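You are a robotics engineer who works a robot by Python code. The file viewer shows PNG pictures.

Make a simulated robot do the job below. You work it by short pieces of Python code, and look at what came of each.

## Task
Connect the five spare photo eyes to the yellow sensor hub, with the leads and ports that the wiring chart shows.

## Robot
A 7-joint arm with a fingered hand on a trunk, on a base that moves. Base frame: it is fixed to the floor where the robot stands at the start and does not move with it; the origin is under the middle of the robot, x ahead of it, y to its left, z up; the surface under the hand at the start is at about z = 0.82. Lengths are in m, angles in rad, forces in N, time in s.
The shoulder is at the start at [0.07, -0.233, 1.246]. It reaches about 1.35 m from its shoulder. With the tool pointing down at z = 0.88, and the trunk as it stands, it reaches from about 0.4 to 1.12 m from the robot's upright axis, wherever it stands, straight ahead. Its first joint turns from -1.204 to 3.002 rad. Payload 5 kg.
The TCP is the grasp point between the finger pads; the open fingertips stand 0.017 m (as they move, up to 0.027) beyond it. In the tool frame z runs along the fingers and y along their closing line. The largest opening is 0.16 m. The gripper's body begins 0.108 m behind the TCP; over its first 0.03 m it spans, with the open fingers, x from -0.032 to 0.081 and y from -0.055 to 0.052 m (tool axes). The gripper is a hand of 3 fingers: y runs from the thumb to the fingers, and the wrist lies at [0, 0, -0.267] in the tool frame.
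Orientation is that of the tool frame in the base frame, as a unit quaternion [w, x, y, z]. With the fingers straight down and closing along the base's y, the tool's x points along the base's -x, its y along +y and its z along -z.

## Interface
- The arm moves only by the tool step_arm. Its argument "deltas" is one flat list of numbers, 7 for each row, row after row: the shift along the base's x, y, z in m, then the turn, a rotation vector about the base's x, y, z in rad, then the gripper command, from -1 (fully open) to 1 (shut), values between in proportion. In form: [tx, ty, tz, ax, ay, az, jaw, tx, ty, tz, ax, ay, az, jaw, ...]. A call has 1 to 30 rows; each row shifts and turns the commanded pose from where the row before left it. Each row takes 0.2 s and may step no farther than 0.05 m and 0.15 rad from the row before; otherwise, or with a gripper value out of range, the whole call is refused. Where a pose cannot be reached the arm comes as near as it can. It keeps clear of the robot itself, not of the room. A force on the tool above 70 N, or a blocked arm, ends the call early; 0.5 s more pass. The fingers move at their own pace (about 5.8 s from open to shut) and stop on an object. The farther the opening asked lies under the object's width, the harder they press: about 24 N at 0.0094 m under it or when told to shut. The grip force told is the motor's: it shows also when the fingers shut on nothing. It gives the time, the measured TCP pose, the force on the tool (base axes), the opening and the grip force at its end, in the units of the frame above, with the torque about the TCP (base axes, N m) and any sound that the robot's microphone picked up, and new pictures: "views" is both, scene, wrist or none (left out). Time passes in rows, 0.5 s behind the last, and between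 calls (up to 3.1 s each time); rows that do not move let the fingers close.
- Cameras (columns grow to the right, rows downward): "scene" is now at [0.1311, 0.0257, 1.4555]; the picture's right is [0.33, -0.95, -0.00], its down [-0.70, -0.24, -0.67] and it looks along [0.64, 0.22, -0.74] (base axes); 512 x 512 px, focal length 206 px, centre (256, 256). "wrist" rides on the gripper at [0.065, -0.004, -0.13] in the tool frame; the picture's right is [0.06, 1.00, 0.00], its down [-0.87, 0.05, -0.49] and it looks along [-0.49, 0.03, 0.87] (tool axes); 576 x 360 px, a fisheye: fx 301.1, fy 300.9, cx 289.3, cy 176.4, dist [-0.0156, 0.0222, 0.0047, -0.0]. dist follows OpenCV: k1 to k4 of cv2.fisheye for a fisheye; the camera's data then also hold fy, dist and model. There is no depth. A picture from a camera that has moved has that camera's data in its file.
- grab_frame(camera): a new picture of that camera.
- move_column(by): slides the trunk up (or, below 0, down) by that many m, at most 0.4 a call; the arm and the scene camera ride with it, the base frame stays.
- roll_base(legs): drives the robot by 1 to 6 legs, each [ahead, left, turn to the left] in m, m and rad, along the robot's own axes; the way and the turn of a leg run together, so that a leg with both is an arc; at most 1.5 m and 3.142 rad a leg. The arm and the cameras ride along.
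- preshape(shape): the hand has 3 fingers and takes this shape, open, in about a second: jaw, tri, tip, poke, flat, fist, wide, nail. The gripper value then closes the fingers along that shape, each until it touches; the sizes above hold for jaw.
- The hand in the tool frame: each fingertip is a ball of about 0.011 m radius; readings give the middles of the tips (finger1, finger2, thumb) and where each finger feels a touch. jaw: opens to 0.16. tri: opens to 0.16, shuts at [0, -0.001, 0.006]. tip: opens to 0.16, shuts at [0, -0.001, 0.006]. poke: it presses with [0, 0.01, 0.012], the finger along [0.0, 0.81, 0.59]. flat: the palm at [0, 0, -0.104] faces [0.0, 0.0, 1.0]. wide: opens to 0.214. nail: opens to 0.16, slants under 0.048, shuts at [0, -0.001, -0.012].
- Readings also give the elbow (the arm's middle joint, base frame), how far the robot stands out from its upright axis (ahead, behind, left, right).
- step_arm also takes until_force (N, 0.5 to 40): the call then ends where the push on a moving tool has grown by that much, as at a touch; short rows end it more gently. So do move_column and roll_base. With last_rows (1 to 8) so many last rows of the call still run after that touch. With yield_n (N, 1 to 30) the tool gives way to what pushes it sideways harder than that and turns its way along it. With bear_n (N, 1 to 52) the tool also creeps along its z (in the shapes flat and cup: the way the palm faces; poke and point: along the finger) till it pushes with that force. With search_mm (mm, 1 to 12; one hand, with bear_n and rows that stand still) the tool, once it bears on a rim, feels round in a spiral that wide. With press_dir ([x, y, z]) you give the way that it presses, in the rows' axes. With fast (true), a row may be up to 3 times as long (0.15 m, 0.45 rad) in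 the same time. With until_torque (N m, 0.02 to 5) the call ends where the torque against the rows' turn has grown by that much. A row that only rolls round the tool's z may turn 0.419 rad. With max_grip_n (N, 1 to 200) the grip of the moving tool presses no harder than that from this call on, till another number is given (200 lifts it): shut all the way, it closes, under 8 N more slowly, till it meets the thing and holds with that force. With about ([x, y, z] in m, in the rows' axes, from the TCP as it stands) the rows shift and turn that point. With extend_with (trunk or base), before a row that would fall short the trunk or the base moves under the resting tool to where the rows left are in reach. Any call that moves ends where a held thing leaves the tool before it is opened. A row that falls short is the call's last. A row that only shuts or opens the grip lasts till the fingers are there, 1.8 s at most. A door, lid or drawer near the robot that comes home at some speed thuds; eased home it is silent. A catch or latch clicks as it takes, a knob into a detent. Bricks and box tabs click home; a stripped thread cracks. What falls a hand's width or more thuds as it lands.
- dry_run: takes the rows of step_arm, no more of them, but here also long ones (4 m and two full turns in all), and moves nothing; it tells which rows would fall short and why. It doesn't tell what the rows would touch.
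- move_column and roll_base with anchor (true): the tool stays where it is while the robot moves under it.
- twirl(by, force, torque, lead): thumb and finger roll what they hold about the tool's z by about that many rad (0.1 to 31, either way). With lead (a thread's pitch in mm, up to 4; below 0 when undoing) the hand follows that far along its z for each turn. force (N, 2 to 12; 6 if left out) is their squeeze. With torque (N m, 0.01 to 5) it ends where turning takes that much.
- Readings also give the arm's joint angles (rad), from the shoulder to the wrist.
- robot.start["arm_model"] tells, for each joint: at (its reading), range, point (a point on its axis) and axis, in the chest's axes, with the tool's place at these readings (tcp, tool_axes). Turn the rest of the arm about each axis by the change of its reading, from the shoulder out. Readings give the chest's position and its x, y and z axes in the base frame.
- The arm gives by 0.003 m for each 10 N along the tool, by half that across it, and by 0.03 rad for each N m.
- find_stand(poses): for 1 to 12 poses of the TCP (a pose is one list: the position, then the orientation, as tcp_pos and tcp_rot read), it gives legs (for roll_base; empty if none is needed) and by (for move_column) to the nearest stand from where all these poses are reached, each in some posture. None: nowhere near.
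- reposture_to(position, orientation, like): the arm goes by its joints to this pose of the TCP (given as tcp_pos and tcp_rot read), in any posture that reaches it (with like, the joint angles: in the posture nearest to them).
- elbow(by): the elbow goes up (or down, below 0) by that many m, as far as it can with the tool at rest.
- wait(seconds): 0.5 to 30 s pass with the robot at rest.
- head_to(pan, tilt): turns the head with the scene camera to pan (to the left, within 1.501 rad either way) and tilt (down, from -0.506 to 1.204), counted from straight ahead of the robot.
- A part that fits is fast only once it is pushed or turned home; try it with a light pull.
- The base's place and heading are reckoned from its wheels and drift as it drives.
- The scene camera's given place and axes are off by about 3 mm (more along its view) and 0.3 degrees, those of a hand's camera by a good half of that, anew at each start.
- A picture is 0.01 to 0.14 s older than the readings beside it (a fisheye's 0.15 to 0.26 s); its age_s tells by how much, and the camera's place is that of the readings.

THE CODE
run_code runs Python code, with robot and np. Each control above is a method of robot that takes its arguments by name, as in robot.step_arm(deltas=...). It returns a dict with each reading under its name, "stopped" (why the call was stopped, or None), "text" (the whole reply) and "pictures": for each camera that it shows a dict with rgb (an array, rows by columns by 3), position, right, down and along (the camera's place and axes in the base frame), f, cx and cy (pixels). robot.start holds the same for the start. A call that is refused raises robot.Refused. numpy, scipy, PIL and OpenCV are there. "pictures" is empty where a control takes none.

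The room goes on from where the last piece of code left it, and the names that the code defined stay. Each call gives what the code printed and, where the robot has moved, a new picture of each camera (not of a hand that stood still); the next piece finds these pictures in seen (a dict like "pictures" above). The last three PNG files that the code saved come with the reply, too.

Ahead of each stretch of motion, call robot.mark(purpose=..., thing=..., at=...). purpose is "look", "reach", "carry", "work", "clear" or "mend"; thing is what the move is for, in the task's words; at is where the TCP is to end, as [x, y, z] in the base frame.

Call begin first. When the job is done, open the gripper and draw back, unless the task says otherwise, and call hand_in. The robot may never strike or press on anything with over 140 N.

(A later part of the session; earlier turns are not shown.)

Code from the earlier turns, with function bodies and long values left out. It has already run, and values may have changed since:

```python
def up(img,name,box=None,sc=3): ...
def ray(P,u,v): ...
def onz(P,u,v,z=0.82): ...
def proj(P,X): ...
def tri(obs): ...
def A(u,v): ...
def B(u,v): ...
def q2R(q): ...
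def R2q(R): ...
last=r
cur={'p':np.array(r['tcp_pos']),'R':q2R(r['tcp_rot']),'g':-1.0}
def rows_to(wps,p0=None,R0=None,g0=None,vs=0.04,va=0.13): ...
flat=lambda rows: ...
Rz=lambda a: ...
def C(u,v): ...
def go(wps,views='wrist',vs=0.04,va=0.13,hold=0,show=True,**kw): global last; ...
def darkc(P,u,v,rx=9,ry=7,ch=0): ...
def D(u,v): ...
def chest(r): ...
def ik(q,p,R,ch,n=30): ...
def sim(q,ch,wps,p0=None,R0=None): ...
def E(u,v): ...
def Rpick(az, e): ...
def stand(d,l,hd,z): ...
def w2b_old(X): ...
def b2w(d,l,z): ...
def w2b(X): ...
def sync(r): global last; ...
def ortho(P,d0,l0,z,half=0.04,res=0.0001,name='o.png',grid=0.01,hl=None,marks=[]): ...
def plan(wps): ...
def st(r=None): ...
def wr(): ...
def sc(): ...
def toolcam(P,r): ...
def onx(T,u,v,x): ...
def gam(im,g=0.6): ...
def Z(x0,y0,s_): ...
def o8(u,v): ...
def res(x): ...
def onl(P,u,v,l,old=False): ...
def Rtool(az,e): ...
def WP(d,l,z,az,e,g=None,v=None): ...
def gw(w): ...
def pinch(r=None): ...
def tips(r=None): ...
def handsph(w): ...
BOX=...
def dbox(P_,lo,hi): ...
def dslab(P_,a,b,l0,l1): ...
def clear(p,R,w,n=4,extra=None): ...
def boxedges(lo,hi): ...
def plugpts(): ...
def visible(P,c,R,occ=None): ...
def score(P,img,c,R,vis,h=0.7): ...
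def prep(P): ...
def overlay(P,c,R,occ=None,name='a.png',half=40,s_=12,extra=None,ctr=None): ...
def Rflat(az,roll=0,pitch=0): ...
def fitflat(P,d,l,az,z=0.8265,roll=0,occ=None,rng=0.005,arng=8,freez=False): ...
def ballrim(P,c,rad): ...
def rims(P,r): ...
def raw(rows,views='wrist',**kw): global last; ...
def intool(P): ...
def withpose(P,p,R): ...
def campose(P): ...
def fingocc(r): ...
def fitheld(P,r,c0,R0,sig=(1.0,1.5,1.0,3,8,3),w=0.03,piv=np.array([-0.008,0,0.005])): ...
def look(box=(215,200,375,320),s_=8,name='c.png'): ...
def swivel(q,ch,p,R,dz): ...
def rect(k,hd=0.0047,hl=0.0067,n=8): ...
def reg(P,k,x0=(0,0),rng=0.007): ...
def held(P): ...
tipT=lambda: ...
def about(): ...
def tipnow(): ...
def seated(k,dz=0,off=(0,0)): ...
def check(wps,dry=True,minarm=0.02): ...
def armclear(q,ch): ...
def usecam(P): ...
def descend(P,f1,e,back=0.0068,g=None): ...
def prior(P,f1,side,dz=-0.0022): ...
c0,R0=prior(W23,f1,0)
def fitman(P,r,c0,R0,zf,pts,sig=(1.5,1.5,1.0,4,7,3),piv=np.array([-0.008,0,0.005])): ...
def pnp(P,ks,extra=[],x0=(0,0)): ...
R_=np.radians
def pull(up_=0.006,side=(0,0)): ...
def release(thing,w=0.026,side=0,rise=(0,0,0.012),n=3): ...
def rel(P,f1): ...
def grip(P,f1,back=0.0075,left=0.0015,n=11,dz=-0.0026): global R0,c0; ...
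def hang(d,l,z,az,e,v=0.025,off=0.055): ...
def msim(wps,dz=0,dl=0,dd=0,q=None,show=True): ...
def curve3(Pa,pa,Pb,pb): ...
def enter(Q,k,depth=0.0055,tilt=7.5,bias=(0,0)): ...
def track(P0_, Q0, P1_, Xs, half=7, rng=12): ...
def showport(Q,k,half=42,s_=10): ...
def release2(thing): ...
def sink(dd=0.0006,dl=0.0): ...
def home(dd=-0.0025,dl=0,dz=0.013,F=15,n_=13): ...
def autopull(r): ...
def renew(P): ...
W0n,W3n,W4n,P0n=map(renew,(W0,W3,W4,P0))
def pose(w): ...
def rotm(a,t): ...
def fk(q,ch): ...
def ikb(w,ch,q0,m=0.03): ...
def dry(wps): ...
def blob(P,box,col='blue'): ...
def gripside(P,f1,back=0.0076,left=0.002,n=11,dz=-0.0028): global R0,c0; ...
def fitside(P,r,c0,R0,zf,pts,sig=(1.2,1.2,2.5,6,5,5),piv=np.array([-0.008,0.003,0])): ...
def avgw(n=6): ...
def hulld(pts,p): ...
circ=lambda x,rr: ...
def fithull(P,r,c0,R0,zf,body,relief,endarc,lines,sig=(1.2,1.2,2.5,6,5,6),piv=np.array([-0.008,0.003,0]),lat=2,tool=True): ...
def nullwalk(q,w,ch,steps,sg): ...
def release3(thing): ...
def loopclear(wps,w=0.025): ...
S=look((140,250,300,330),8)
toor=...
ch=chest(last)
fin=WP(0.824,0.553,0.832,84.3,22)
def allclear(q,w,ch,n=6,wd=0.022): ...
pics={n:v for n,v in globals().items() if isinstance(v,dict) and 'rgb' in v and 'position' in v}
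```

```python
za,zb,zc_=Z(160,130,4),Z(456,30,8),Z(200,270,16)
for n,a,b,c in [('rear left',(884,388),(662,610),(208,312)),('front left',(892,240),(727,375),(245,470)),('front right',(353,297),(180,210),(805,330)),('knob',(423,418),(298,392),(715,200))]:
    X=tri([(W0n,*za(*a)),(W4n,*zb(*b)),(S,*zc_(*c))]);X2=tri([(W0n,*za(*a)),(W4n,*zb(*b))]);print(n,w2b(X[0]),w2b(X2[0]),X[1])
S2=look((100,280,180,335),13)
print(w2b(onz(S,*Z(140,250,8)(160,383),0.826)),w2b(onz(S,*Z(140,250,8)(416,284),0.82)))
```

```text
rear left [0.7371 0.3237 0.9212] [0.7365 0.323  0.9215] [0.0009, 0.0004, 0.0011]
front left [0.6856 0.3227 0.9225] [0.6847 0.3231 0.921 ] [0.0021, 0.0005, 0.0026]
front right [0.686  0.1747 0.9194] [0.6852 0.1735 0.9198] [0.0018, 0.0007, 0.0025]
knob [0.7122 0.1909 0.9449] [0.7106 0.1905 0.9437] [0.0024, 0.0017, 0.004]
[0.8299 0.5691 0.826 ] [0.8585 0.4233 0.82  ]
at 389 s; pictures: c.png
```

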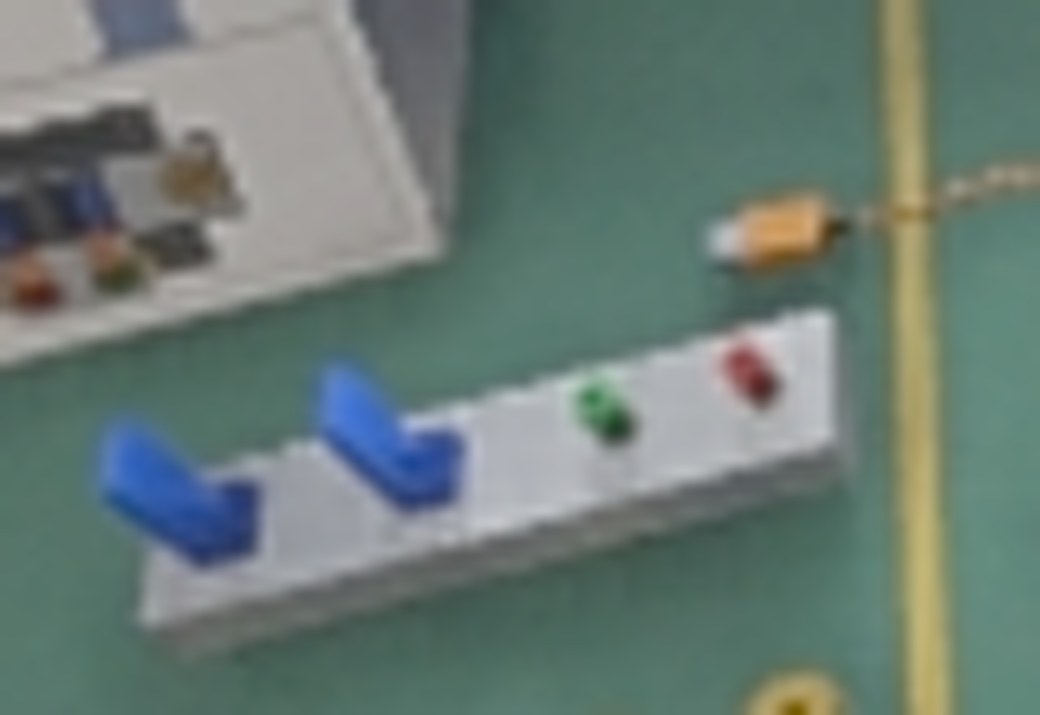

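```python
BOX['fhead2']=((0.684,0.172,0.82),(0.738,0.325,0.925));BOX['knob']=((0.693,0.172,0.82),(0.729,0.209,0.948))
zh=Z(100,280,13)
print(w2b(onz(S2,*zh(850,482),0.82)),[w2b(onz(S2,*zh(833,440),z)) for z in(0.84,0.85)],[w2b(onz(S2,*zh(830,312),z)) for z in(0.84,0.85)],w2b(onz(S2,*zh(785,232),0.826)))
q=msim(toor+[fin],show=False)
for i in range(6):
    print(np.round(w2b(fk(q,ch)[2][3]),2),np.round(q,2),armclear(q,ch)[0],allclear(q,fin,ch))
    q=swivel(q,ch,fin[0],fin[1],0.04)
A1=[WP(0.79,-0.33,1.10,180,103,gw(0.023)),WP(0.78,-0.05,1.15,150,80),WP(0.80,0.33,1.09,102,45),WP(0.82,0.50,1.0,87,28)]
A2=[WP(0.823,0.545,0.93,84.3,22.5),WP(0.824,0.552,0.885,84.3,22,None,0.02)]
q1=msim(A1)
for up_ in (0.08,0.12,0.16):
    q2=swivel(q1,ch,A1[-1][0],A1[-1][1],up_);print(up_,np.round(w2b(fk(q2,ch)[2][3]),2));q3=msim(A2+[fin],q=q2);print(allclear(q3,fin,ch))
```

```text
[0.7293 0.5491 0.82  ] [array([0.7346, 0.5478, 0.84  ]), array([0.7286, 0.5446, 0.85  ])] [array([0.7832, 0.5482, 0.84  ]), array([0.7766, 0.545 , 0.85  ])] [0.8297 0.5676 0.826 ]
[ 0.61 -0.13  1.14] [ 0.94  0.45 -1.64  1.53 -0.19  0.17  2.05] -0.036 [(-0.0363, 'board', 41), (-0.0017, 'holder', 1), (0.0081, 'knob', 41), (0.0162, 'chart', 30), (0.0188, 'fhead2', 40)]
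[ 0.63 -0.13  1.18] [ 1.05  0.44 -1.82  1.53 -0.04  0.18  2.16] -0.002 [(-0.002, 'board', 41), (-0.0017, 'holder', 1), (0.009, 'knob', 41), (0.0162, 'chart', 30), (0.0183, 'fhead2', 41)]
[ 0.66 -0.11  1.22] [ 1.16  0.4  -2.01  1.53  0.12  0.18  2.27] 0.027 [(-0.0017, 'holder', 1), (0.0073, 'knob', 41), (0.0162, 'chart', 30), (0.0165, 'fhead2', 41), (0.0211, 'motor', 32)]
[ 0.69 -0.08  1.27] [ 1.26  0.34 -2.2   1.53  0.28  0.16  2.39] 0.049 [(-0.0017, 'holder', 1), (0.0063, 'knob', 41), (0.0152, 'fhead2', 41), (0.0162, 'chart', 30), (0.0211, 'motor', 32)]
[ 0.71 -0.04  1.31] [ 1.36  0.26 -2.39  1.52  0.46  0.12  2.51] 0.07 [(-0.0017, 'holder', 1), (0.0071, 'knob', 41), (0.015, 'fhead2', 41), (0.0162, 'chart', 30), (0.0211, 'motor', 32)]
[ 0.73 -0.01  1.33] [ 1.41  0.19 -2.53  1.51  0.6   0.08  2.6 ] 0.087 [(-0.0017, 'holder', 1), (0.0093, 'knob', 41), (0.0162, 'chart', 30), (0.0162, 'fhead2', 41), (0.0211, 'motor', 32)]
    [ 0.78 -0.33  1.1 ] 0.0 [ 1.91  1.42 -1.94  1.85 -1.32 -0.06  0.02] [0.243 0.317 0.08 ]
    [ 0.77 -0.05  1.16] 0.0 [ 1.94  0.97 -1.95  1.92 -1.46  0.34  1.04] [0.331 0.225 0.187]
    [0.8  0.33 1.1 ] 0.0 [ 1.48  0.75 -1.64  1.9  -0.82  0.35  2.19] [0.25  0.201 0.283]
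    [0.82 0.5  1.01] 0.0 [ 1.16  0.59 -1.58  1.81 -0.42  0.08  2.25] [0.096 0.232 0.361]
0.08 [ 0.66 -0.19  1.34]
    [0.82 0.54 0.94] 0.0 [ 1.21  0.49 -1.88  1.7  -0.04  0.11  2.29] [0.06  0.241 0.417]
    [0.82 0.55 0.89] 0.0 [ 1.16  0.45 -1.89  1.62 -0.    0.14  2.25] [0.037 0.241 0.432]
    [0.82 0.55 0.84] 0.0 [ 1.1   0.42 -1.91  1.53  0.03  0.18  2.21] [0.013 0.241 0.447]
[(-0.0017, 'holder', 1), (0.0081, 'knob', 41), (0.013, 'board', 41), (0.0162, 'chart', 30), (0.0174, 'fhead2', 41)]
0.12 [ 0.68 -0.18  1.38]
    [0.82 0.54 0.94] 0.0 [ 1.3   0.46 -2.01  1.7   0.07  0.1   2.35] [0.074 0.241 0.434]
    [0.82 0.55 0.89] 0.0 [ 1.24  0.42 -2.02  1.62  0.11  0.14  2.32] [0.053 0.241 0.45 ]
    [0.82 0.55 0.84] 0.0 [ 1.18  0.39 -2.04  1.53  0.15  0.18  2.29] [0.031 0.241 0.465]
[(-0.0017, 'holder', 1), (0.007, 'knob', 41), (0.0162, 'chart', 30), (0.0162, 'fhead2', 41), (0.0211, 'motor', 32)]
0.16 [ 0.7  -0.16  1.42]
    [0.82 0.54 0.94] 0.0 [ 1.38  0.41 -2.16  1.7   0.2   0.1   2.43] [0.089 0.241 0.46 ]
    [0.82 0.55 0.89] 0.0 [ 1.32  0.38 -2.17  1.62  0.23  0.12  2.4 ] [0.068 0.24  0.475]
    [0.82 0.55 0.84] 0.0 [ 1.25  0.35 -2.18  1.53  0.27  0.16  2.37] [0.047 0.24  0.489]
[(-0.0017, 'holder', 1), (0.0064, 'knob', 41), (0.0153, 'fhead2', 41), (0.0162, 'chart', 30), (0.0211, 'motor', 32)]
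at 389 s; pictures: none, as the robot has not moved
```

```python
BOX['holder']=((0.724,0.541,0.82),(0.775,0.75,0.85));BOX['holder2']=((0.735,0.553,0.82),(0.765,0.75,0.89))
A2=[WP(0.824,0.545,0.93,85,23),WP(0.825,0.553,0.885,85,22.5,None,0.02)]
if check(A1):
    robot.mark(purpose="reach",thing="orange lead's plug",at=list(fin[0]))
    r=go(A1,va=0.13,views='none');st()
    q2=swivel(np.array(r['joint angles']),chest(r),cur['p'],cur['R'],0.16);print(q2)
    r=robot.elbow(by=float(1.425-r['elbow'][2]));sync(r);st();print(r['stopped'],r['joint angles'])
    if check(A2):
        r=go(A2,hold=1);st()
        q3=msim([WP(0.825,0.553,0.832,85,22.5)]);print(allclear(q3,WP(0.825,0.553,0.832,85,22.5),chest(r)))
        W=avgw(3);f1=fitflat(W,0.826,0.562,84.3,z=0.8255,rng=0.008,arng=8);print(f1)
        overlay(W,b2w(*f1[:3]),Rflat(f1[3]));up(gam(W['rgb'],0.8),'w.png',(0,0,576,360),2.5)
S=look((130,230,330,350),7)
```

```text
clear [(0.073, 'rack', 42), (0.0746, 'chart', 21), (0.0756, 'board', 33), (0.0853, 'plugPUSH', 10), (0.0933, 'plugTRAY', 20), (0.0957, 'plugEXIT', 0)] ik 0.0 [ 1.16  0.59 -1.57  1.81 -0.43  0.08  2.25]
every row is in reach
stop: None | tcp [0.7174 0.6494 1.011 ] err [ 0.0004 -0.0005  0.0016] rerr [ 0.0021  0.0084 -0.0062] F [0.7, 0.6, -0.4] M [-0.06, 0.0, 0.03] w 0.0224 ff 0.1 q [1.237, 0.599, -1.688, 1.836, -0.333, 0.087, 2.299]
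    ['fingertips: [[0.0151, 0.0214, 0.0069], [-0.0148, 0.0221, 0.0055], [0.0004, -0.0224, 0.0043]]', 'elbow: [0.6757, -0.0702, 1.2902]', "joints allow a turn about the tool's z of: [0.873, -5.585]"]
bench tcp [0.8185 0.4983 1.011 ] elbow [ 0.6428 -0.2007  1.2902] chest z 1.4528
[ 1.6166  0.4451 -2.2831  1.828   0.1731  0.109   2.5499]
bench tcp [0.8193 0.498  1.0098] elbow [ 0.6943 -0.1582  1.4216] chest z 1.4475
None [1.557, 0.503, -2.162, 1.848, 0.061, 0.103, 2.492]
clear [(0.0169, 'holder2', 1), (0.027, 'holder', 1), (0.0395, 'chart', 30), (0.0443, 'wheel', 1), (0.049, 'fhead2', 32), (0.0515, 'table', 0)] ik 0.0 [ 1.33  0.39 -2.16  1.63  0.22  0.13  2.4 ]
every row is in reach
stop: None | tcp [0.7094 0.7031 0.8952] err [-0.0027  0.0011  0.0009] rerr [-0.0056 -0.0009  0.0032] F [0.7, -0.6, -0.5] M [0.02, -0.01, -0.01] w 0.0224 ff 0.0 q [1.293, 0.41, -2.091, 1.642, 0.15, 0.126, 2.353]
    ['fingertips: [[0.0151, 0.0214, 0.0069], [-0.0148, 0.0221, 0.0055], [0.0004, -0.0224, 0.0043]]', 'elbow: [0.7059, 0.0275, 1.2883]', "joints allow a turn about the tool's z of: [1.396, -5.585]"]
bench tcp [0.8207 0.5526 0.8952] elbow [ 0.6908 -0.1104  1.2883] chest z 1.4506
    [0.82 0.55 0.84] 0.0 [ 1.22  0.38 -2.1   1.54  0.19  0.18  2.32] [0.044 0.236 0.478]
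[(0.0021, 'holder', 1), (0.0123, 'knob', 41), (0.0145, 'chart', 30), (0.0172, 'holder2', 1), (0.0209, 'fhead2', 41)]
[ 0.8234  0.5615  0.8255 85.5641  6.7204]
at 399 s; pictures: scene, wrist, a.png, w.png, c.png
```

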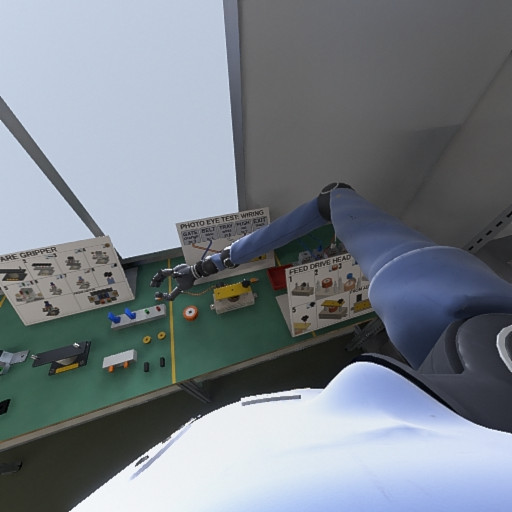

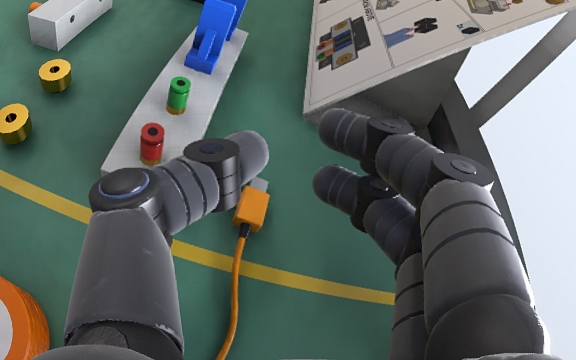

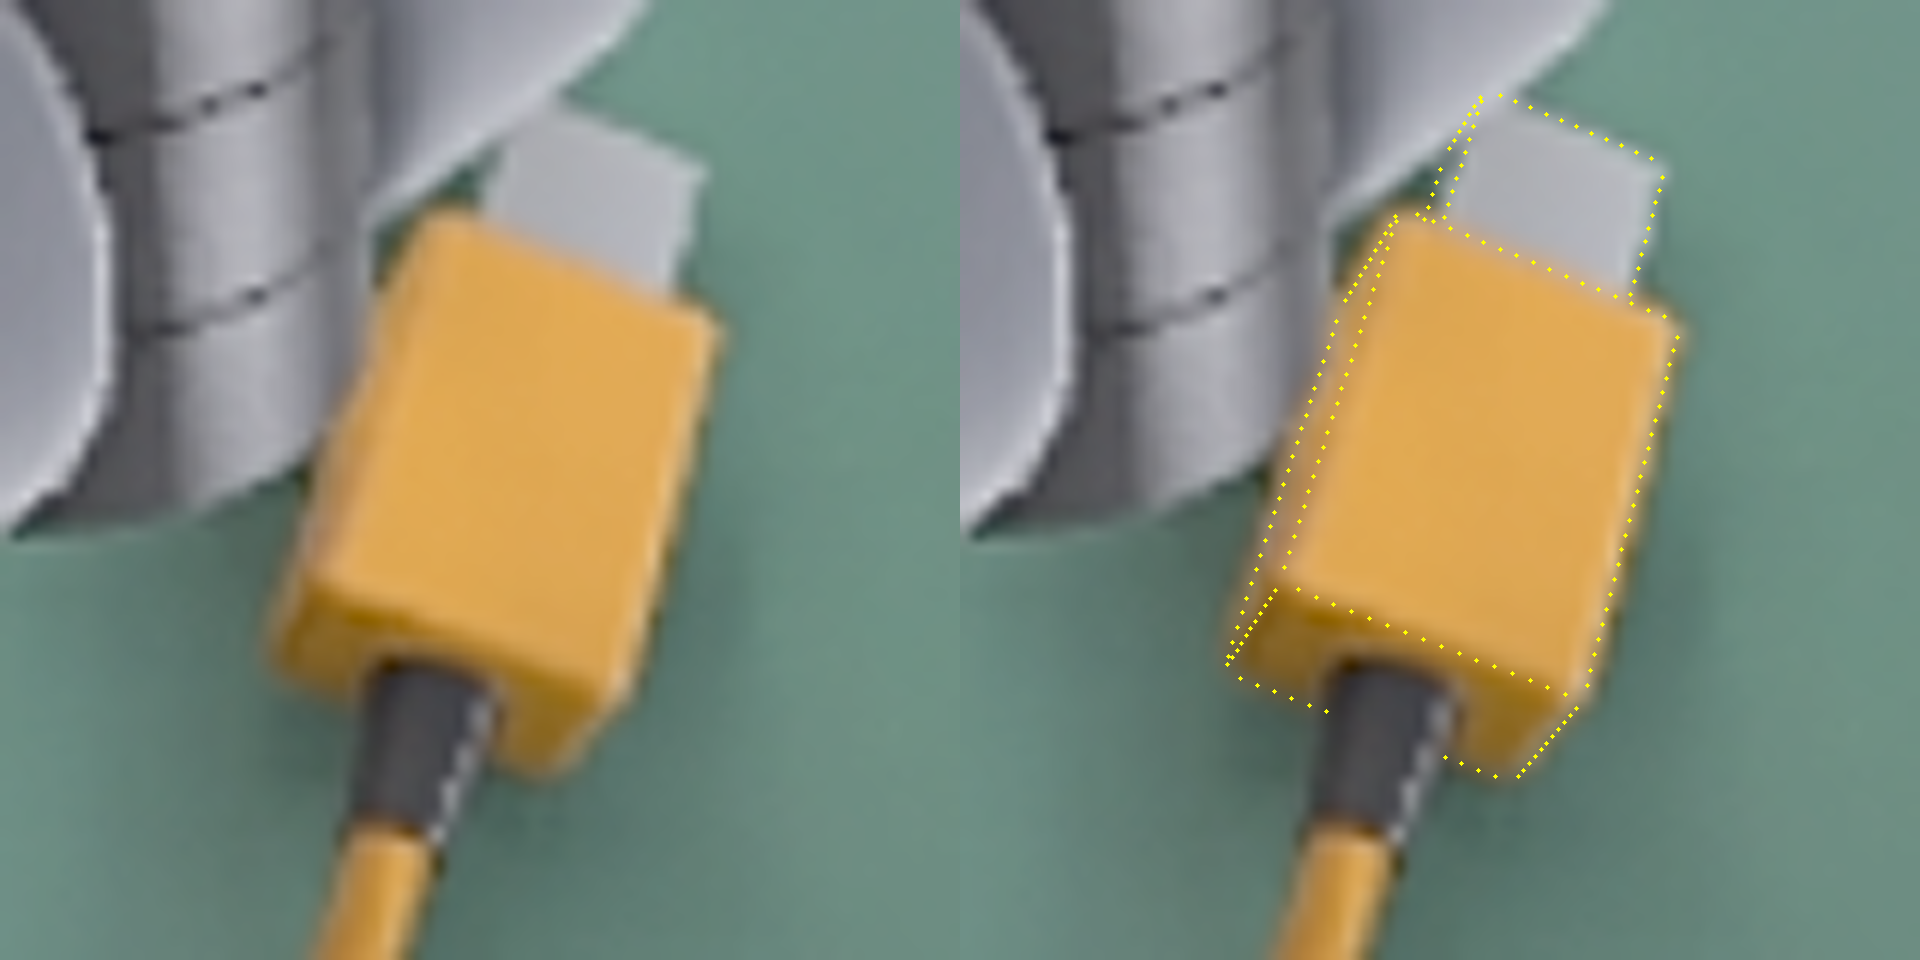

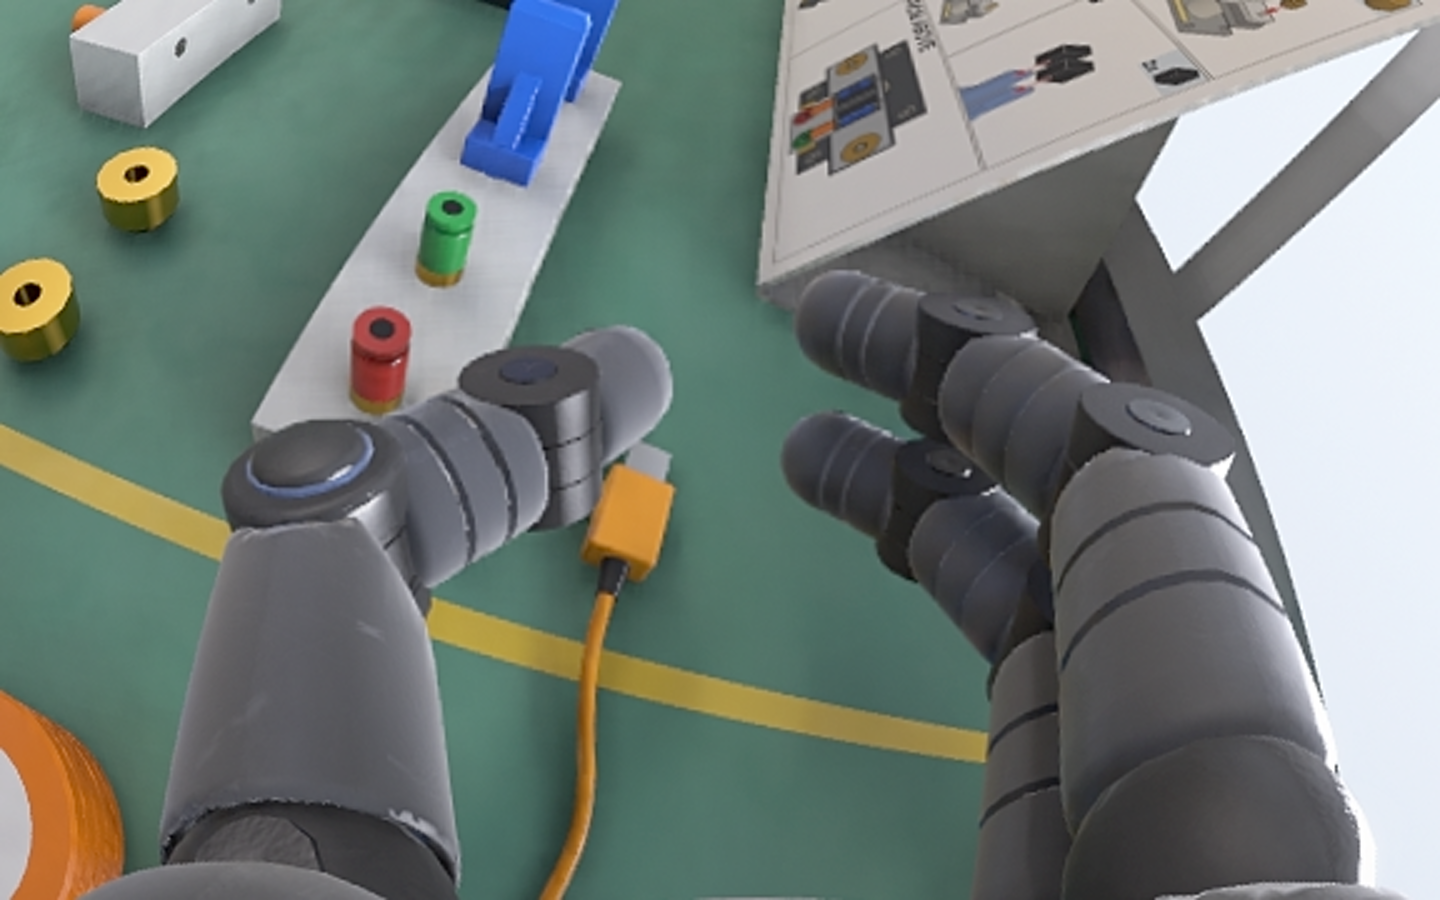

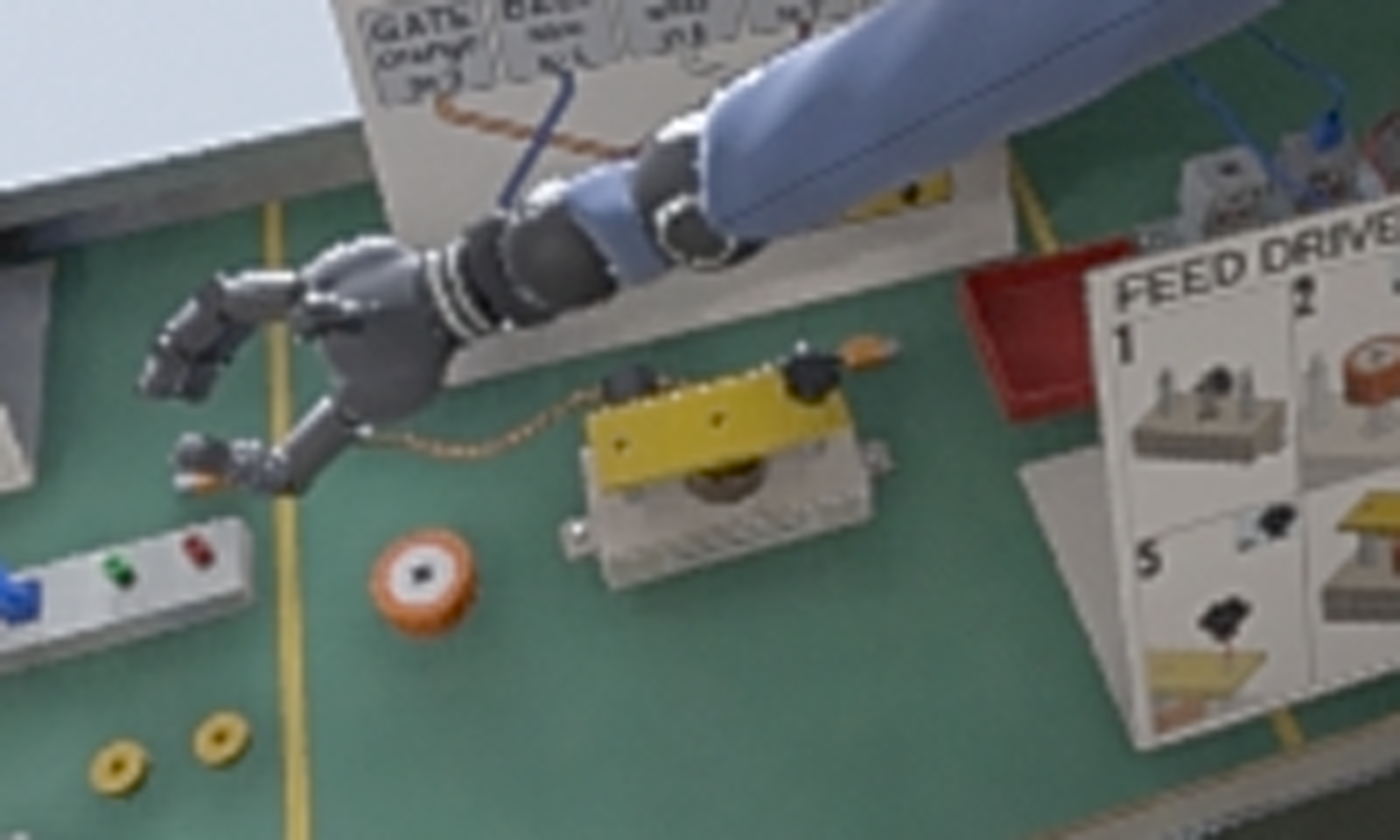

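```python
for z in (0.84,0.848):print([np.round(w2b(onz(W,*B(*uv),z)),4) for uv in((512,345),(620,83),(252,422))])
X=tri([(W,*B(252,422)),(S,*Z(130,230,7)(243,590))]);print(w2b(X[0]),X[1])
usecam(W);az=85.3;d_=f1[0]-0.0076*np.cos(R_(az));l_=f1[1]-0.0076*np.sin(R_(az))
wps=[WP(d_+0.0005,l_-0.002,0.85,az,22,None,0.01),WP(d_+0.0003,l_,0.837,az,22,None,0.004)]
if check(wps,minarm=0.006):
    r=go(wps+[WP(d_+0.0003,l_,0.828,az,22,None,0.001)],until_force=2.5,va=0.05);print(pinch(),tips())
    W=wr();f1=fitflat(W,f1[0],f1[1],f1[3],z=0.8255,rng=0.003,arng=4);o=rel(W,f1)
    overlay(W,b2w(*f1[:3]),Rflat(f1[3]),half=45,s_=10)
    S=look((130,230,330,350),7)
```

```text
[array([0.7773, 0.5953, 0.84  ]), array([0.774 , 0.7608, 0.84  ]), array([0.7226, 0.5444, 0.84  ])]
[array([0.7777, 0.5883, 0.848 ]), array([0.7745, 0.7456, 0.848 ]), array([0.7256, 0.54  , 0.848 ])]
[0.7258 0.5424 0.8482] [0.0023, 0.0023]
clear [(-0.0001, 'holder', 1), (0.0035, 'table', 0), (0.013, 'knob', 41), (0.0151, 'holder2', 1), (0.0175, 'chart', 30), (0.0224, 'fhead2', 41)] ik 0.0 [ 1.22  0.38 -2.1   1.55  0.19  0.18  2.32]
every row is in reach
stop: stopped in row 13: the force on the tool changed by as much as was asked; the commanded pose now lies on the row's line, as far along as the tool got | tcp [0.7098 0.7034 0.8427] err [-0.0003  0.0009  0.0054] rerr [ 0.0058  0.0002 -0.0053] F [-0.7, 0.1, 0.9] M [0.01, 0.03, -0.04] w 0.0232 ff 0.0 q [1.223, 0.379, -2.11, 1.546, 0.208, 0.176, 2.32]
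    ['fingertips: [[0.0151, 0.0214, 0.0069], [-0.0148, 0.0221, 0.0055], [0.0004, -0.0224, 0.0043]]', 'touch: [-, -, [-0.0068, -0.0262, 0.0176]]', 'elbow: [0.6925, 0.043, 1.2509]', "joints allow a turn about the tool's z of: [1.571, -5.585]", "stopped in row 13: the force on the tool changed by as much as was asked; the commanded pose now lies on the row's line, as far along as the tool got"]
[0.8231 0.5549 0.8335] [[0.8362 0.5662 0.8608]
 [0.8475 0.5538 0.836 ]
 [0.8006 0.5555 0.8333]]
[ 0.8234  0.5617  0.8255 85.5806  6.5961] pinch along/left/up [-0.0076 -0.0012  0.0078]
at 402 s; pictures: scene, wrist, a.png, c.png
```

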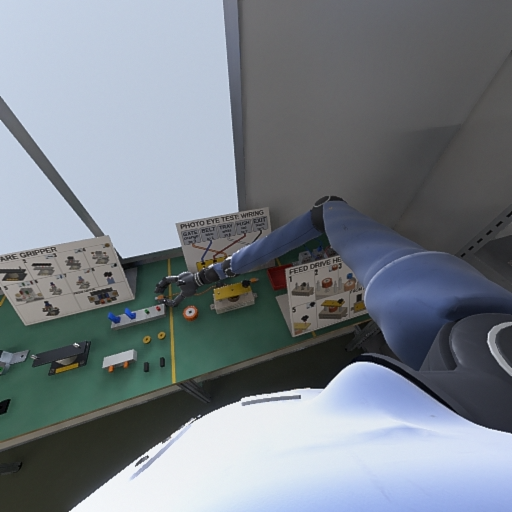

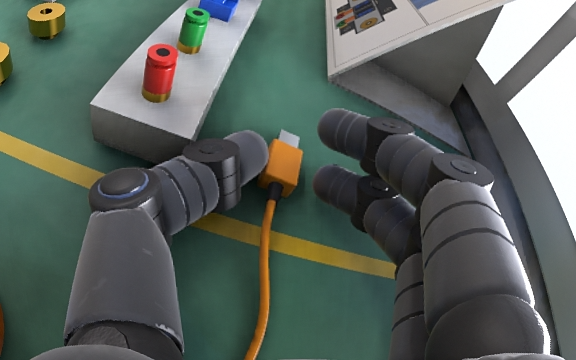

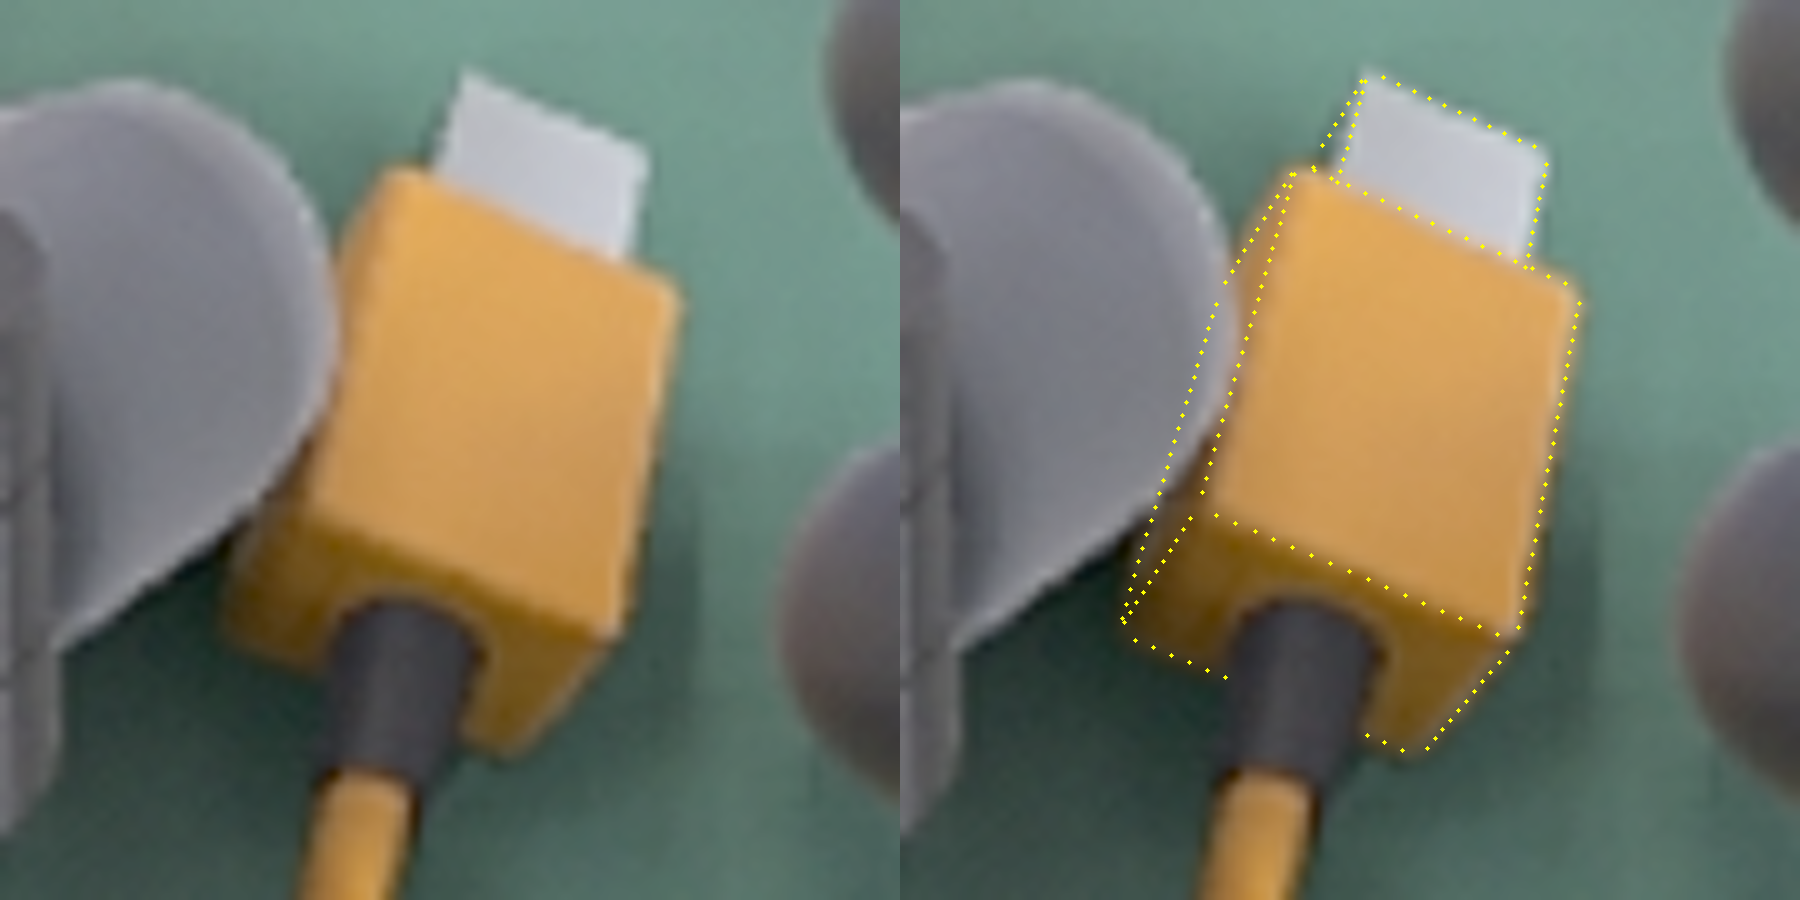

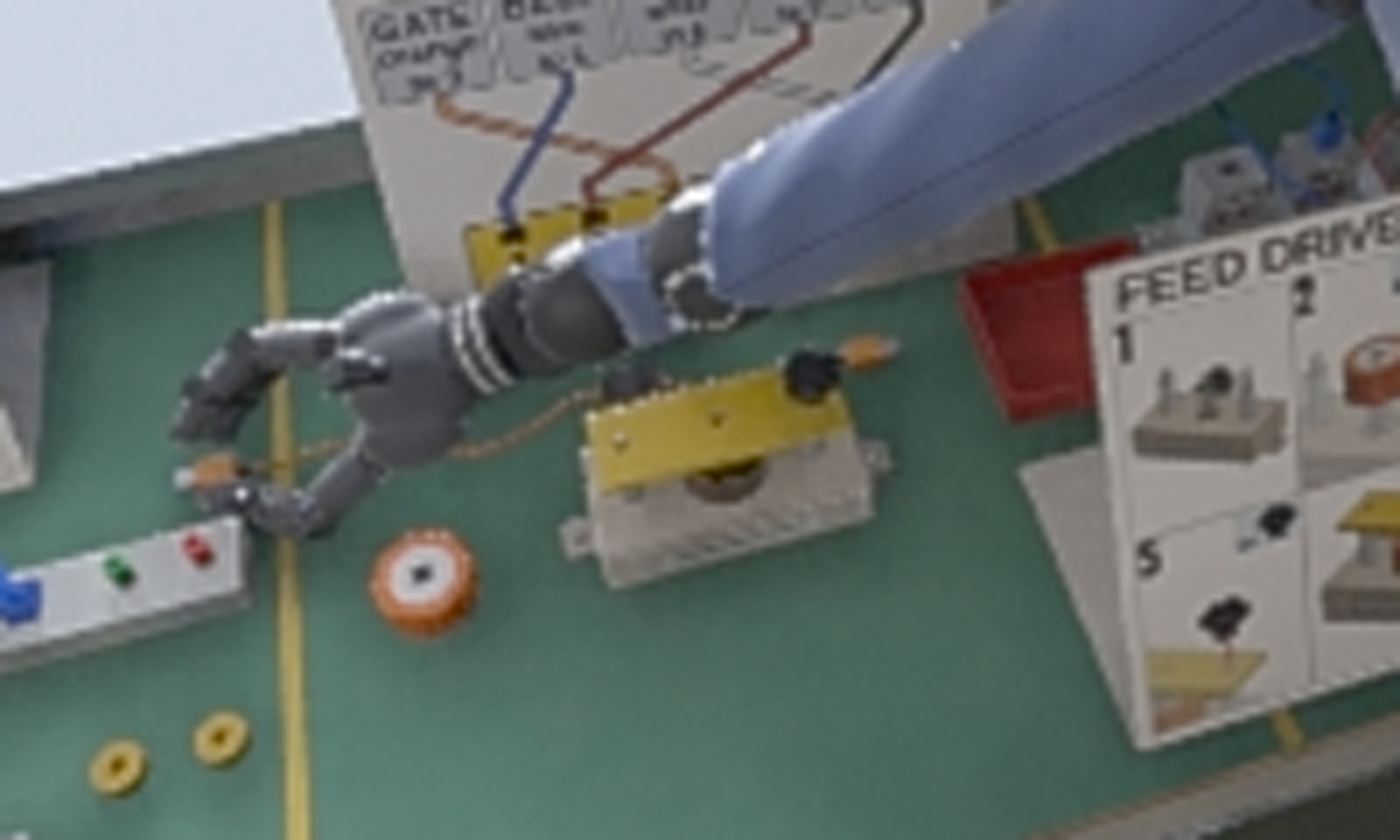

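```python
r=grip(W,f1,back=0.0074,left=0.0005)
if r['touch'][1] is not None and r['touch'][2] is not None:
    robot.mark(purpose="carry",thing="orange lead to hub port 3",at=list(WP(0.747,-0.2758,0.92,183,101)[0]))
    r=raw([[0.0012,-0.0005,0.007,0,0,0,1]]*5)
    W=wr();hc,hR=fitheld(W,last,c0,R0);zf=overlay(intool(W),hc,hR,None,half=42,s_=10)
lifto=[WP(0.845,0.54,0.93,85,23,None,0.025),WP(0.868,0.49,1.03,86,31,None,0.028),WP(0.872,0.39,1.13,90,44,None,0.028),WP(0.85,0.28,1.205,98,55,None,0.025),WP(0.825,0.225,1.27,110,62,None,0.018),WP(0.81,0.20,1.34,122,64,None,0.018)]
over=[hang(0.83,0.08,1.40,160,66,0.022,0.055),hang(0.84,-0.04,1.415,205,66,0.026,0.06),hang(0.89,-0.125,1.415,235,66,0.025,0.06),hang(0.96,-0.14,1.405,243,67,0.018,0.06),hang(0.99,-0.138,1.38,243,71,0.01,0.06)]
msim(lifto+over);print(check(lifto+over))
```

```text
[ 0.8234  0.5617  0.8255 85.5806  6.5961] pinch along/left/up [-0.0076 -0.0012  0.0078]
wrist_force: [0.6, -0.7, 2.4] | mean force: [0.29, -0.26, 1.45] | moment: [0.0, -0.09, -0.01] | width: 0.0112 | finger_force: 10.7 | fingertips: [[0.0149, 0.0078, 0.0044], [-0.0156, 0.0174, 0.0059], [-0.0003, -0.0142, 0.0033]] | touch: [-, [-0.0121, 0.0111, 0.0059], [-0.0033, -0.0051, 0.0042]] | joint angles: [1.216, 0.379, -2.11, 1.546, 0.209, 0.175, 2.313]
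pinch [0.8212 0.5541 0.8309] Fb [ 0.4583 -0.8     2.4   ]
[[0.8215 0.5622 0.8541]
 [0.8416 0.5529 0.8309]
 [0.8065 0.554  0.8334]]
wrist_force: [0.0, 0.1, 0.2] | moment: [0.02, -0.02, 0.01] | width: 0.0113 | finger_force: 10.5 | fingertips: [[0.0149, 0.0078, 0.0044], [-0.0156, 0.0174, 0.0059], [-0.0003, -0.0142, 0.0033]] | touch: [-, [-0.0122, 0.0112, 0.0048], [-0.0041, -0.0062, 0.0035]] | joint angles: [1.26, 0.4, -2.098, 1.595, 0.183, 0.161, 2.335]
pinch [0.8271 0.5517 0.8647] Fb [0.0187 0.0982 0.2   ]
-6.873 [ 0.3 -1.   0.7  0.1 -0.9 -0.9] tip [-0.0017  0.0055  0.0375]
-6.836 [ 0.4 -0.8  0.7 -0.8 -0.3 -1.7] tip [-0.0021  0.0058  0.0376]
-6.816 [ 0.3 -0.9  0.8 -0.6 -1.2 -1.2] tip [-0.0014  0.0057  0.0373]
    [0.84 0.54 0.94] 0.0 [ 1.35  0.44 -2.08  1.66  0.12  0.15  2.4 ] [0.097 0.216 0.451]
    [0.87 0.49 1.04] 0.0 [ 1.57  0.51 -2.08  1.78 -0.08  0.16  2.52] [0.196 0.188 0.417]
    [0.87 0.39 1.14] 0.0 [ 1.85  0.59 -2.12  1.86 -0.34  0.32  2.58] [0.315 0.168 0.367]
    [0.85 0.28 1.21] 0.0 [ 2.09  0.65 -2.21  1.9  -0.54  0.53  2.46] [0.376 0.169 0.326]
    [0.82 0.23 1.28] 0.0 [ 2.26  0.63 -2.28  1.9  -0.68  0.72  2.25] [0.441 0.173 0.345]
    [0.81 0.2  1.35] 0.0 [ 2.4   0.59 -2.33  1.86 -0.76  0.91  2.02] [0.505 0.17  0.382]
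    [0.77 0.1  1.41] 0.0 [ 2.57  0.43 -2.56  1.78 -1.05  1.18  1.01] [0.51  0.163 0.485]
    [ 0.78 -0.07  1.42] 0.064 [ 2.53  0.46 -2.56  1.79 -1.47  0.9  -0.09] [0.51  0.183 0.461]
    [ 0.85 -0.18  1.42] 0.119 [ 2.45  0.51 -2.56  1.71 -1.47  0.6  -0.63] [0.508 0.15  0.424]
    [ 0.93 -0.2   1.41] 0.106 [ 2.36  0.5  -2.56  1.5  -1.47  0.53 -0.91] [0.502 0.086 0.415]
    [ 0.96 -0.2   1.39] 0.063 [ 2.32  0.5  -2.56  1.37 -1.47  0.56 -1.  ] [0.498 0.057 0.41 ]
clear [(0.0298, 'holder2', 1), (0.0319, 'chart', 22), (0.0361, 'holder', 1), (0.0371, 'wall', 30), (0.0495, 'wheel', 1), (0.0544, 'fhead2', 32)] ik 0.121 [ 2.32  0.51 -2.56  1.38 -1.47  0.56 -1.  ]
would fall short: row 11, 12, 13, 14, 15, 16 (row 11: joint 3, 5 at its end (1 is at the shoulder); short by 0.007 m and 0.035 rad; another posture of the arm reaches the last pose; with extend_with the robot looks for a place from which the rows are in reach)
False
at 406 s; pictures: scene, wrist, a.png
```

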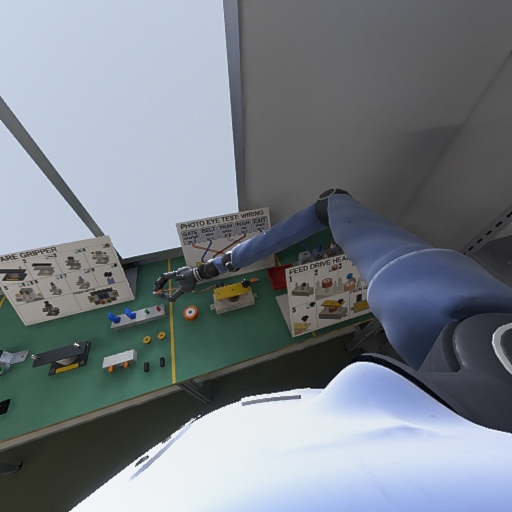

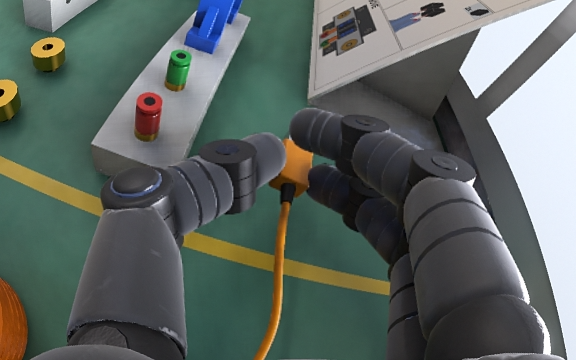

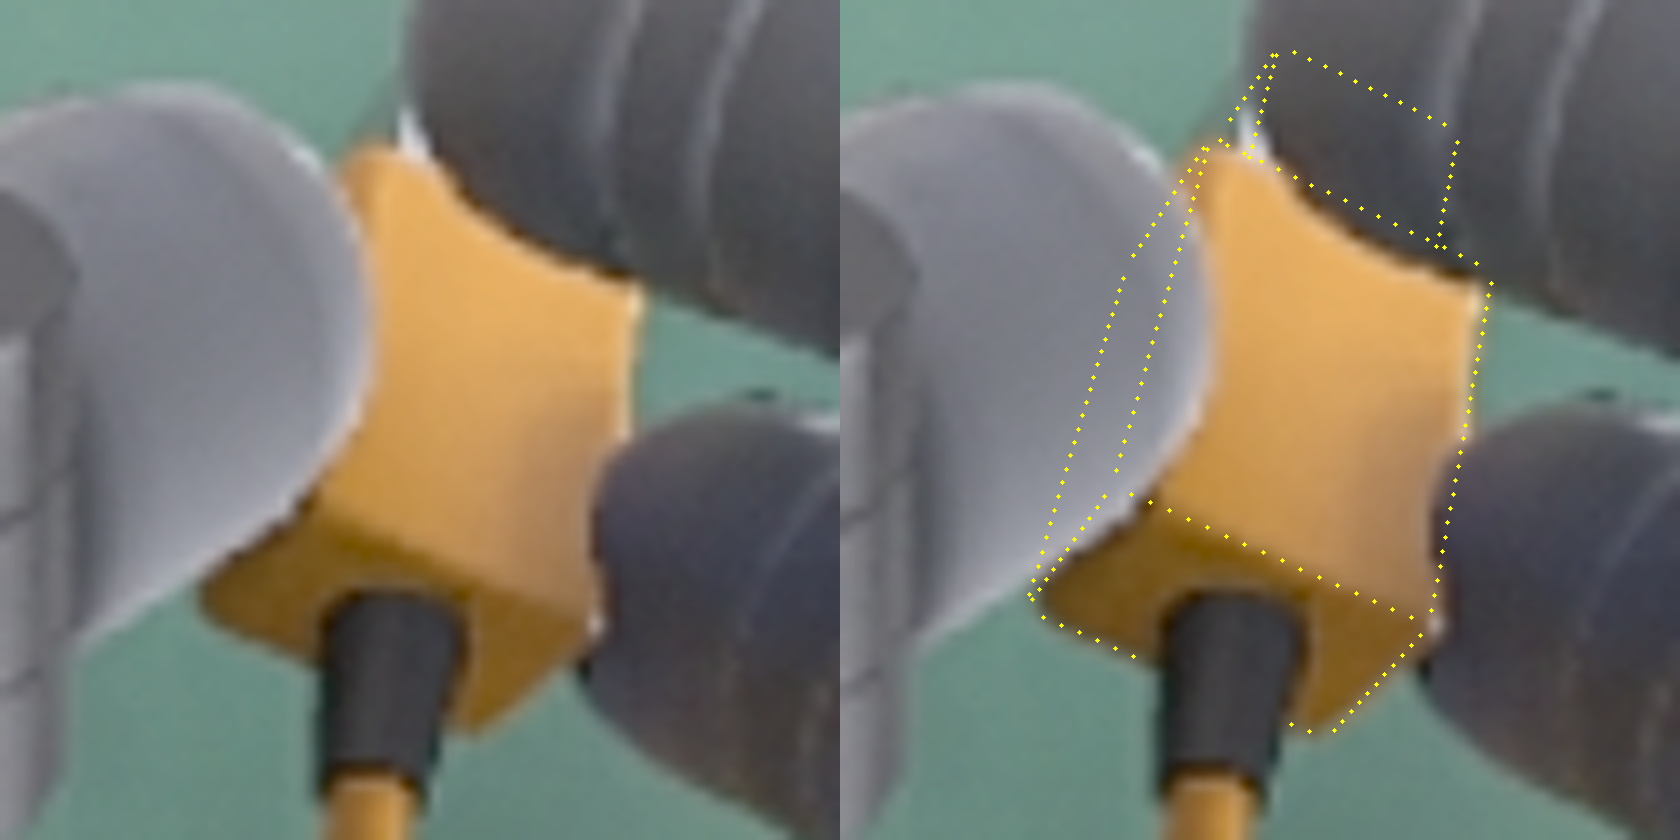

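```python
lifto=[WP(0.868,0.49,1.04,86,31,None,0.025),WP(0.872,0.39,1.13,90,44,None,0.028),WP(0.85,0.28,1.205,98,56,None,0.025),WP(0.825,0.225,1.265,110,66,None,0.018),WP(0.81,0.20,1.335,122,71,None,0.018)]
over=[hang(0.83,0.08,1.40,160,75,0.022,0.055),hang(0.84,-0.04,1.415,205,77,0.026,0.06),hang(0.89,-0.125,1.415,237,78,0.025,0.06),hang(0.96,-0.14,1.405,243,78,0.018,0.06),hang(0.988,-0.14,1.385,243,80,0.01,0.06)]
msim(lifto+over,dz=0.088)
r=robot.move_column(by=0.088);sync(r);st()
if check(lifto+over):
    r=go(lifto,va=0.12)
S=look((130,150,330,350),6)
```

```text
[0.87 0.49 1.05] 0.0 [ 1.48  0.47 -2.11  1.7  -0.02  0.17  2.45] [0.209 0.188 0.434]
    [0.87 0.39 1.14] 0.0 [ 1.75  0.56 -2.17  1.81 -0.27  0.27  2.51] [0.315 0.168 0.385]
    [0.85 0.28 1.21] 0.0 [ 2.    0.62 -2.27  1.89 -0.49  0.44  2.41] [0.379 0.169 0.355]
    [0.82 0.23 1.27] 0.0 [ 2.18  0.58 -2.34  1.92 -0.64  0.57  2.23] [0.442 0.179 0.393]
    [0.81 0.2  1.34] 0.0 [ 2.33  0.53 -2.38  1.93 -0.73  0.71  2.03] [0.51  0.186 0.438]
    [0.77 0.1  1.41] 0.0 [ 2.52  0.5  -2.54  1.94 -0.91  0.88  1.19] [0.566 0.201 0.488]
    [ 0.78 -0.07  1.42] 0.0 [ 2.52  0.64 -2.53  1.86 -1.35  0.71  0.01] [0.569 0.203 0.41 ]
    [ 0.86 -0.18  1.42] 0.0 [ 2.46  0.69 -2.56  1.65 -1.43  0.55 -0.78] [0.569 0.153 0.375]
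    [ 0.93 -0.2   1.41] 0.0 [ 2.35  0.61 -2.56  1.43 -1.41  0.56 -0.99] [0.567 0.081 0.395]
    [ 0.96 -0.2   1.39] 0.0 [ 2.29  0.6  -2.55  1.36 -1.37  0.57 -1.  ] [0.563 0.058 0.391]
bench tcp [0.8251 0.5495 0.9614] elbow [ 0.6858 -0.1037  1.3582] chest z 1.5365
clear [(0.0452, 'wall', 1), (0.0527, 'chart', 21), (0.0839, 'holder2', 0), (0.1043, 'winframe', 41), (0.1079, 'fhead2', 30), (0.115, 'holder', 0)] ik 0.0 [ 2.3   0.6  -2.55  1.36 -1.37  0.58 -1.01]
every row is in reach
stop: None | tcp [0.7602 0.358  1.3429] err [0.0003 0.0003 0.0002] rerr [ 0.0011 -0.0045 -0.0009] F [-0.2, -0.1, 0.0] M [0.0, 0.01, 0.0] w 0.0088 ff 11.4 q [2.204, 0.62, -2.164, 1.923, -0.958, 0.646, 1.965]
    ['fingertips: [[0.0145, 0.0068, 0.0041], [-0.0156, 0.0174, 0.0059], [0.0006, -0.0139, 0.0033]]', 'touch: [-, [-0.0118, 0.011, 0.0054], [-0.0041, -0.0053, 0.0043]]', 'elbow: [0.6178, -0.0985, 1.8062]', "joints allow a turn about the tool's z of: [1.047, -5.061]"]
at 413 s; pictures: scene, wrist, c.png
```

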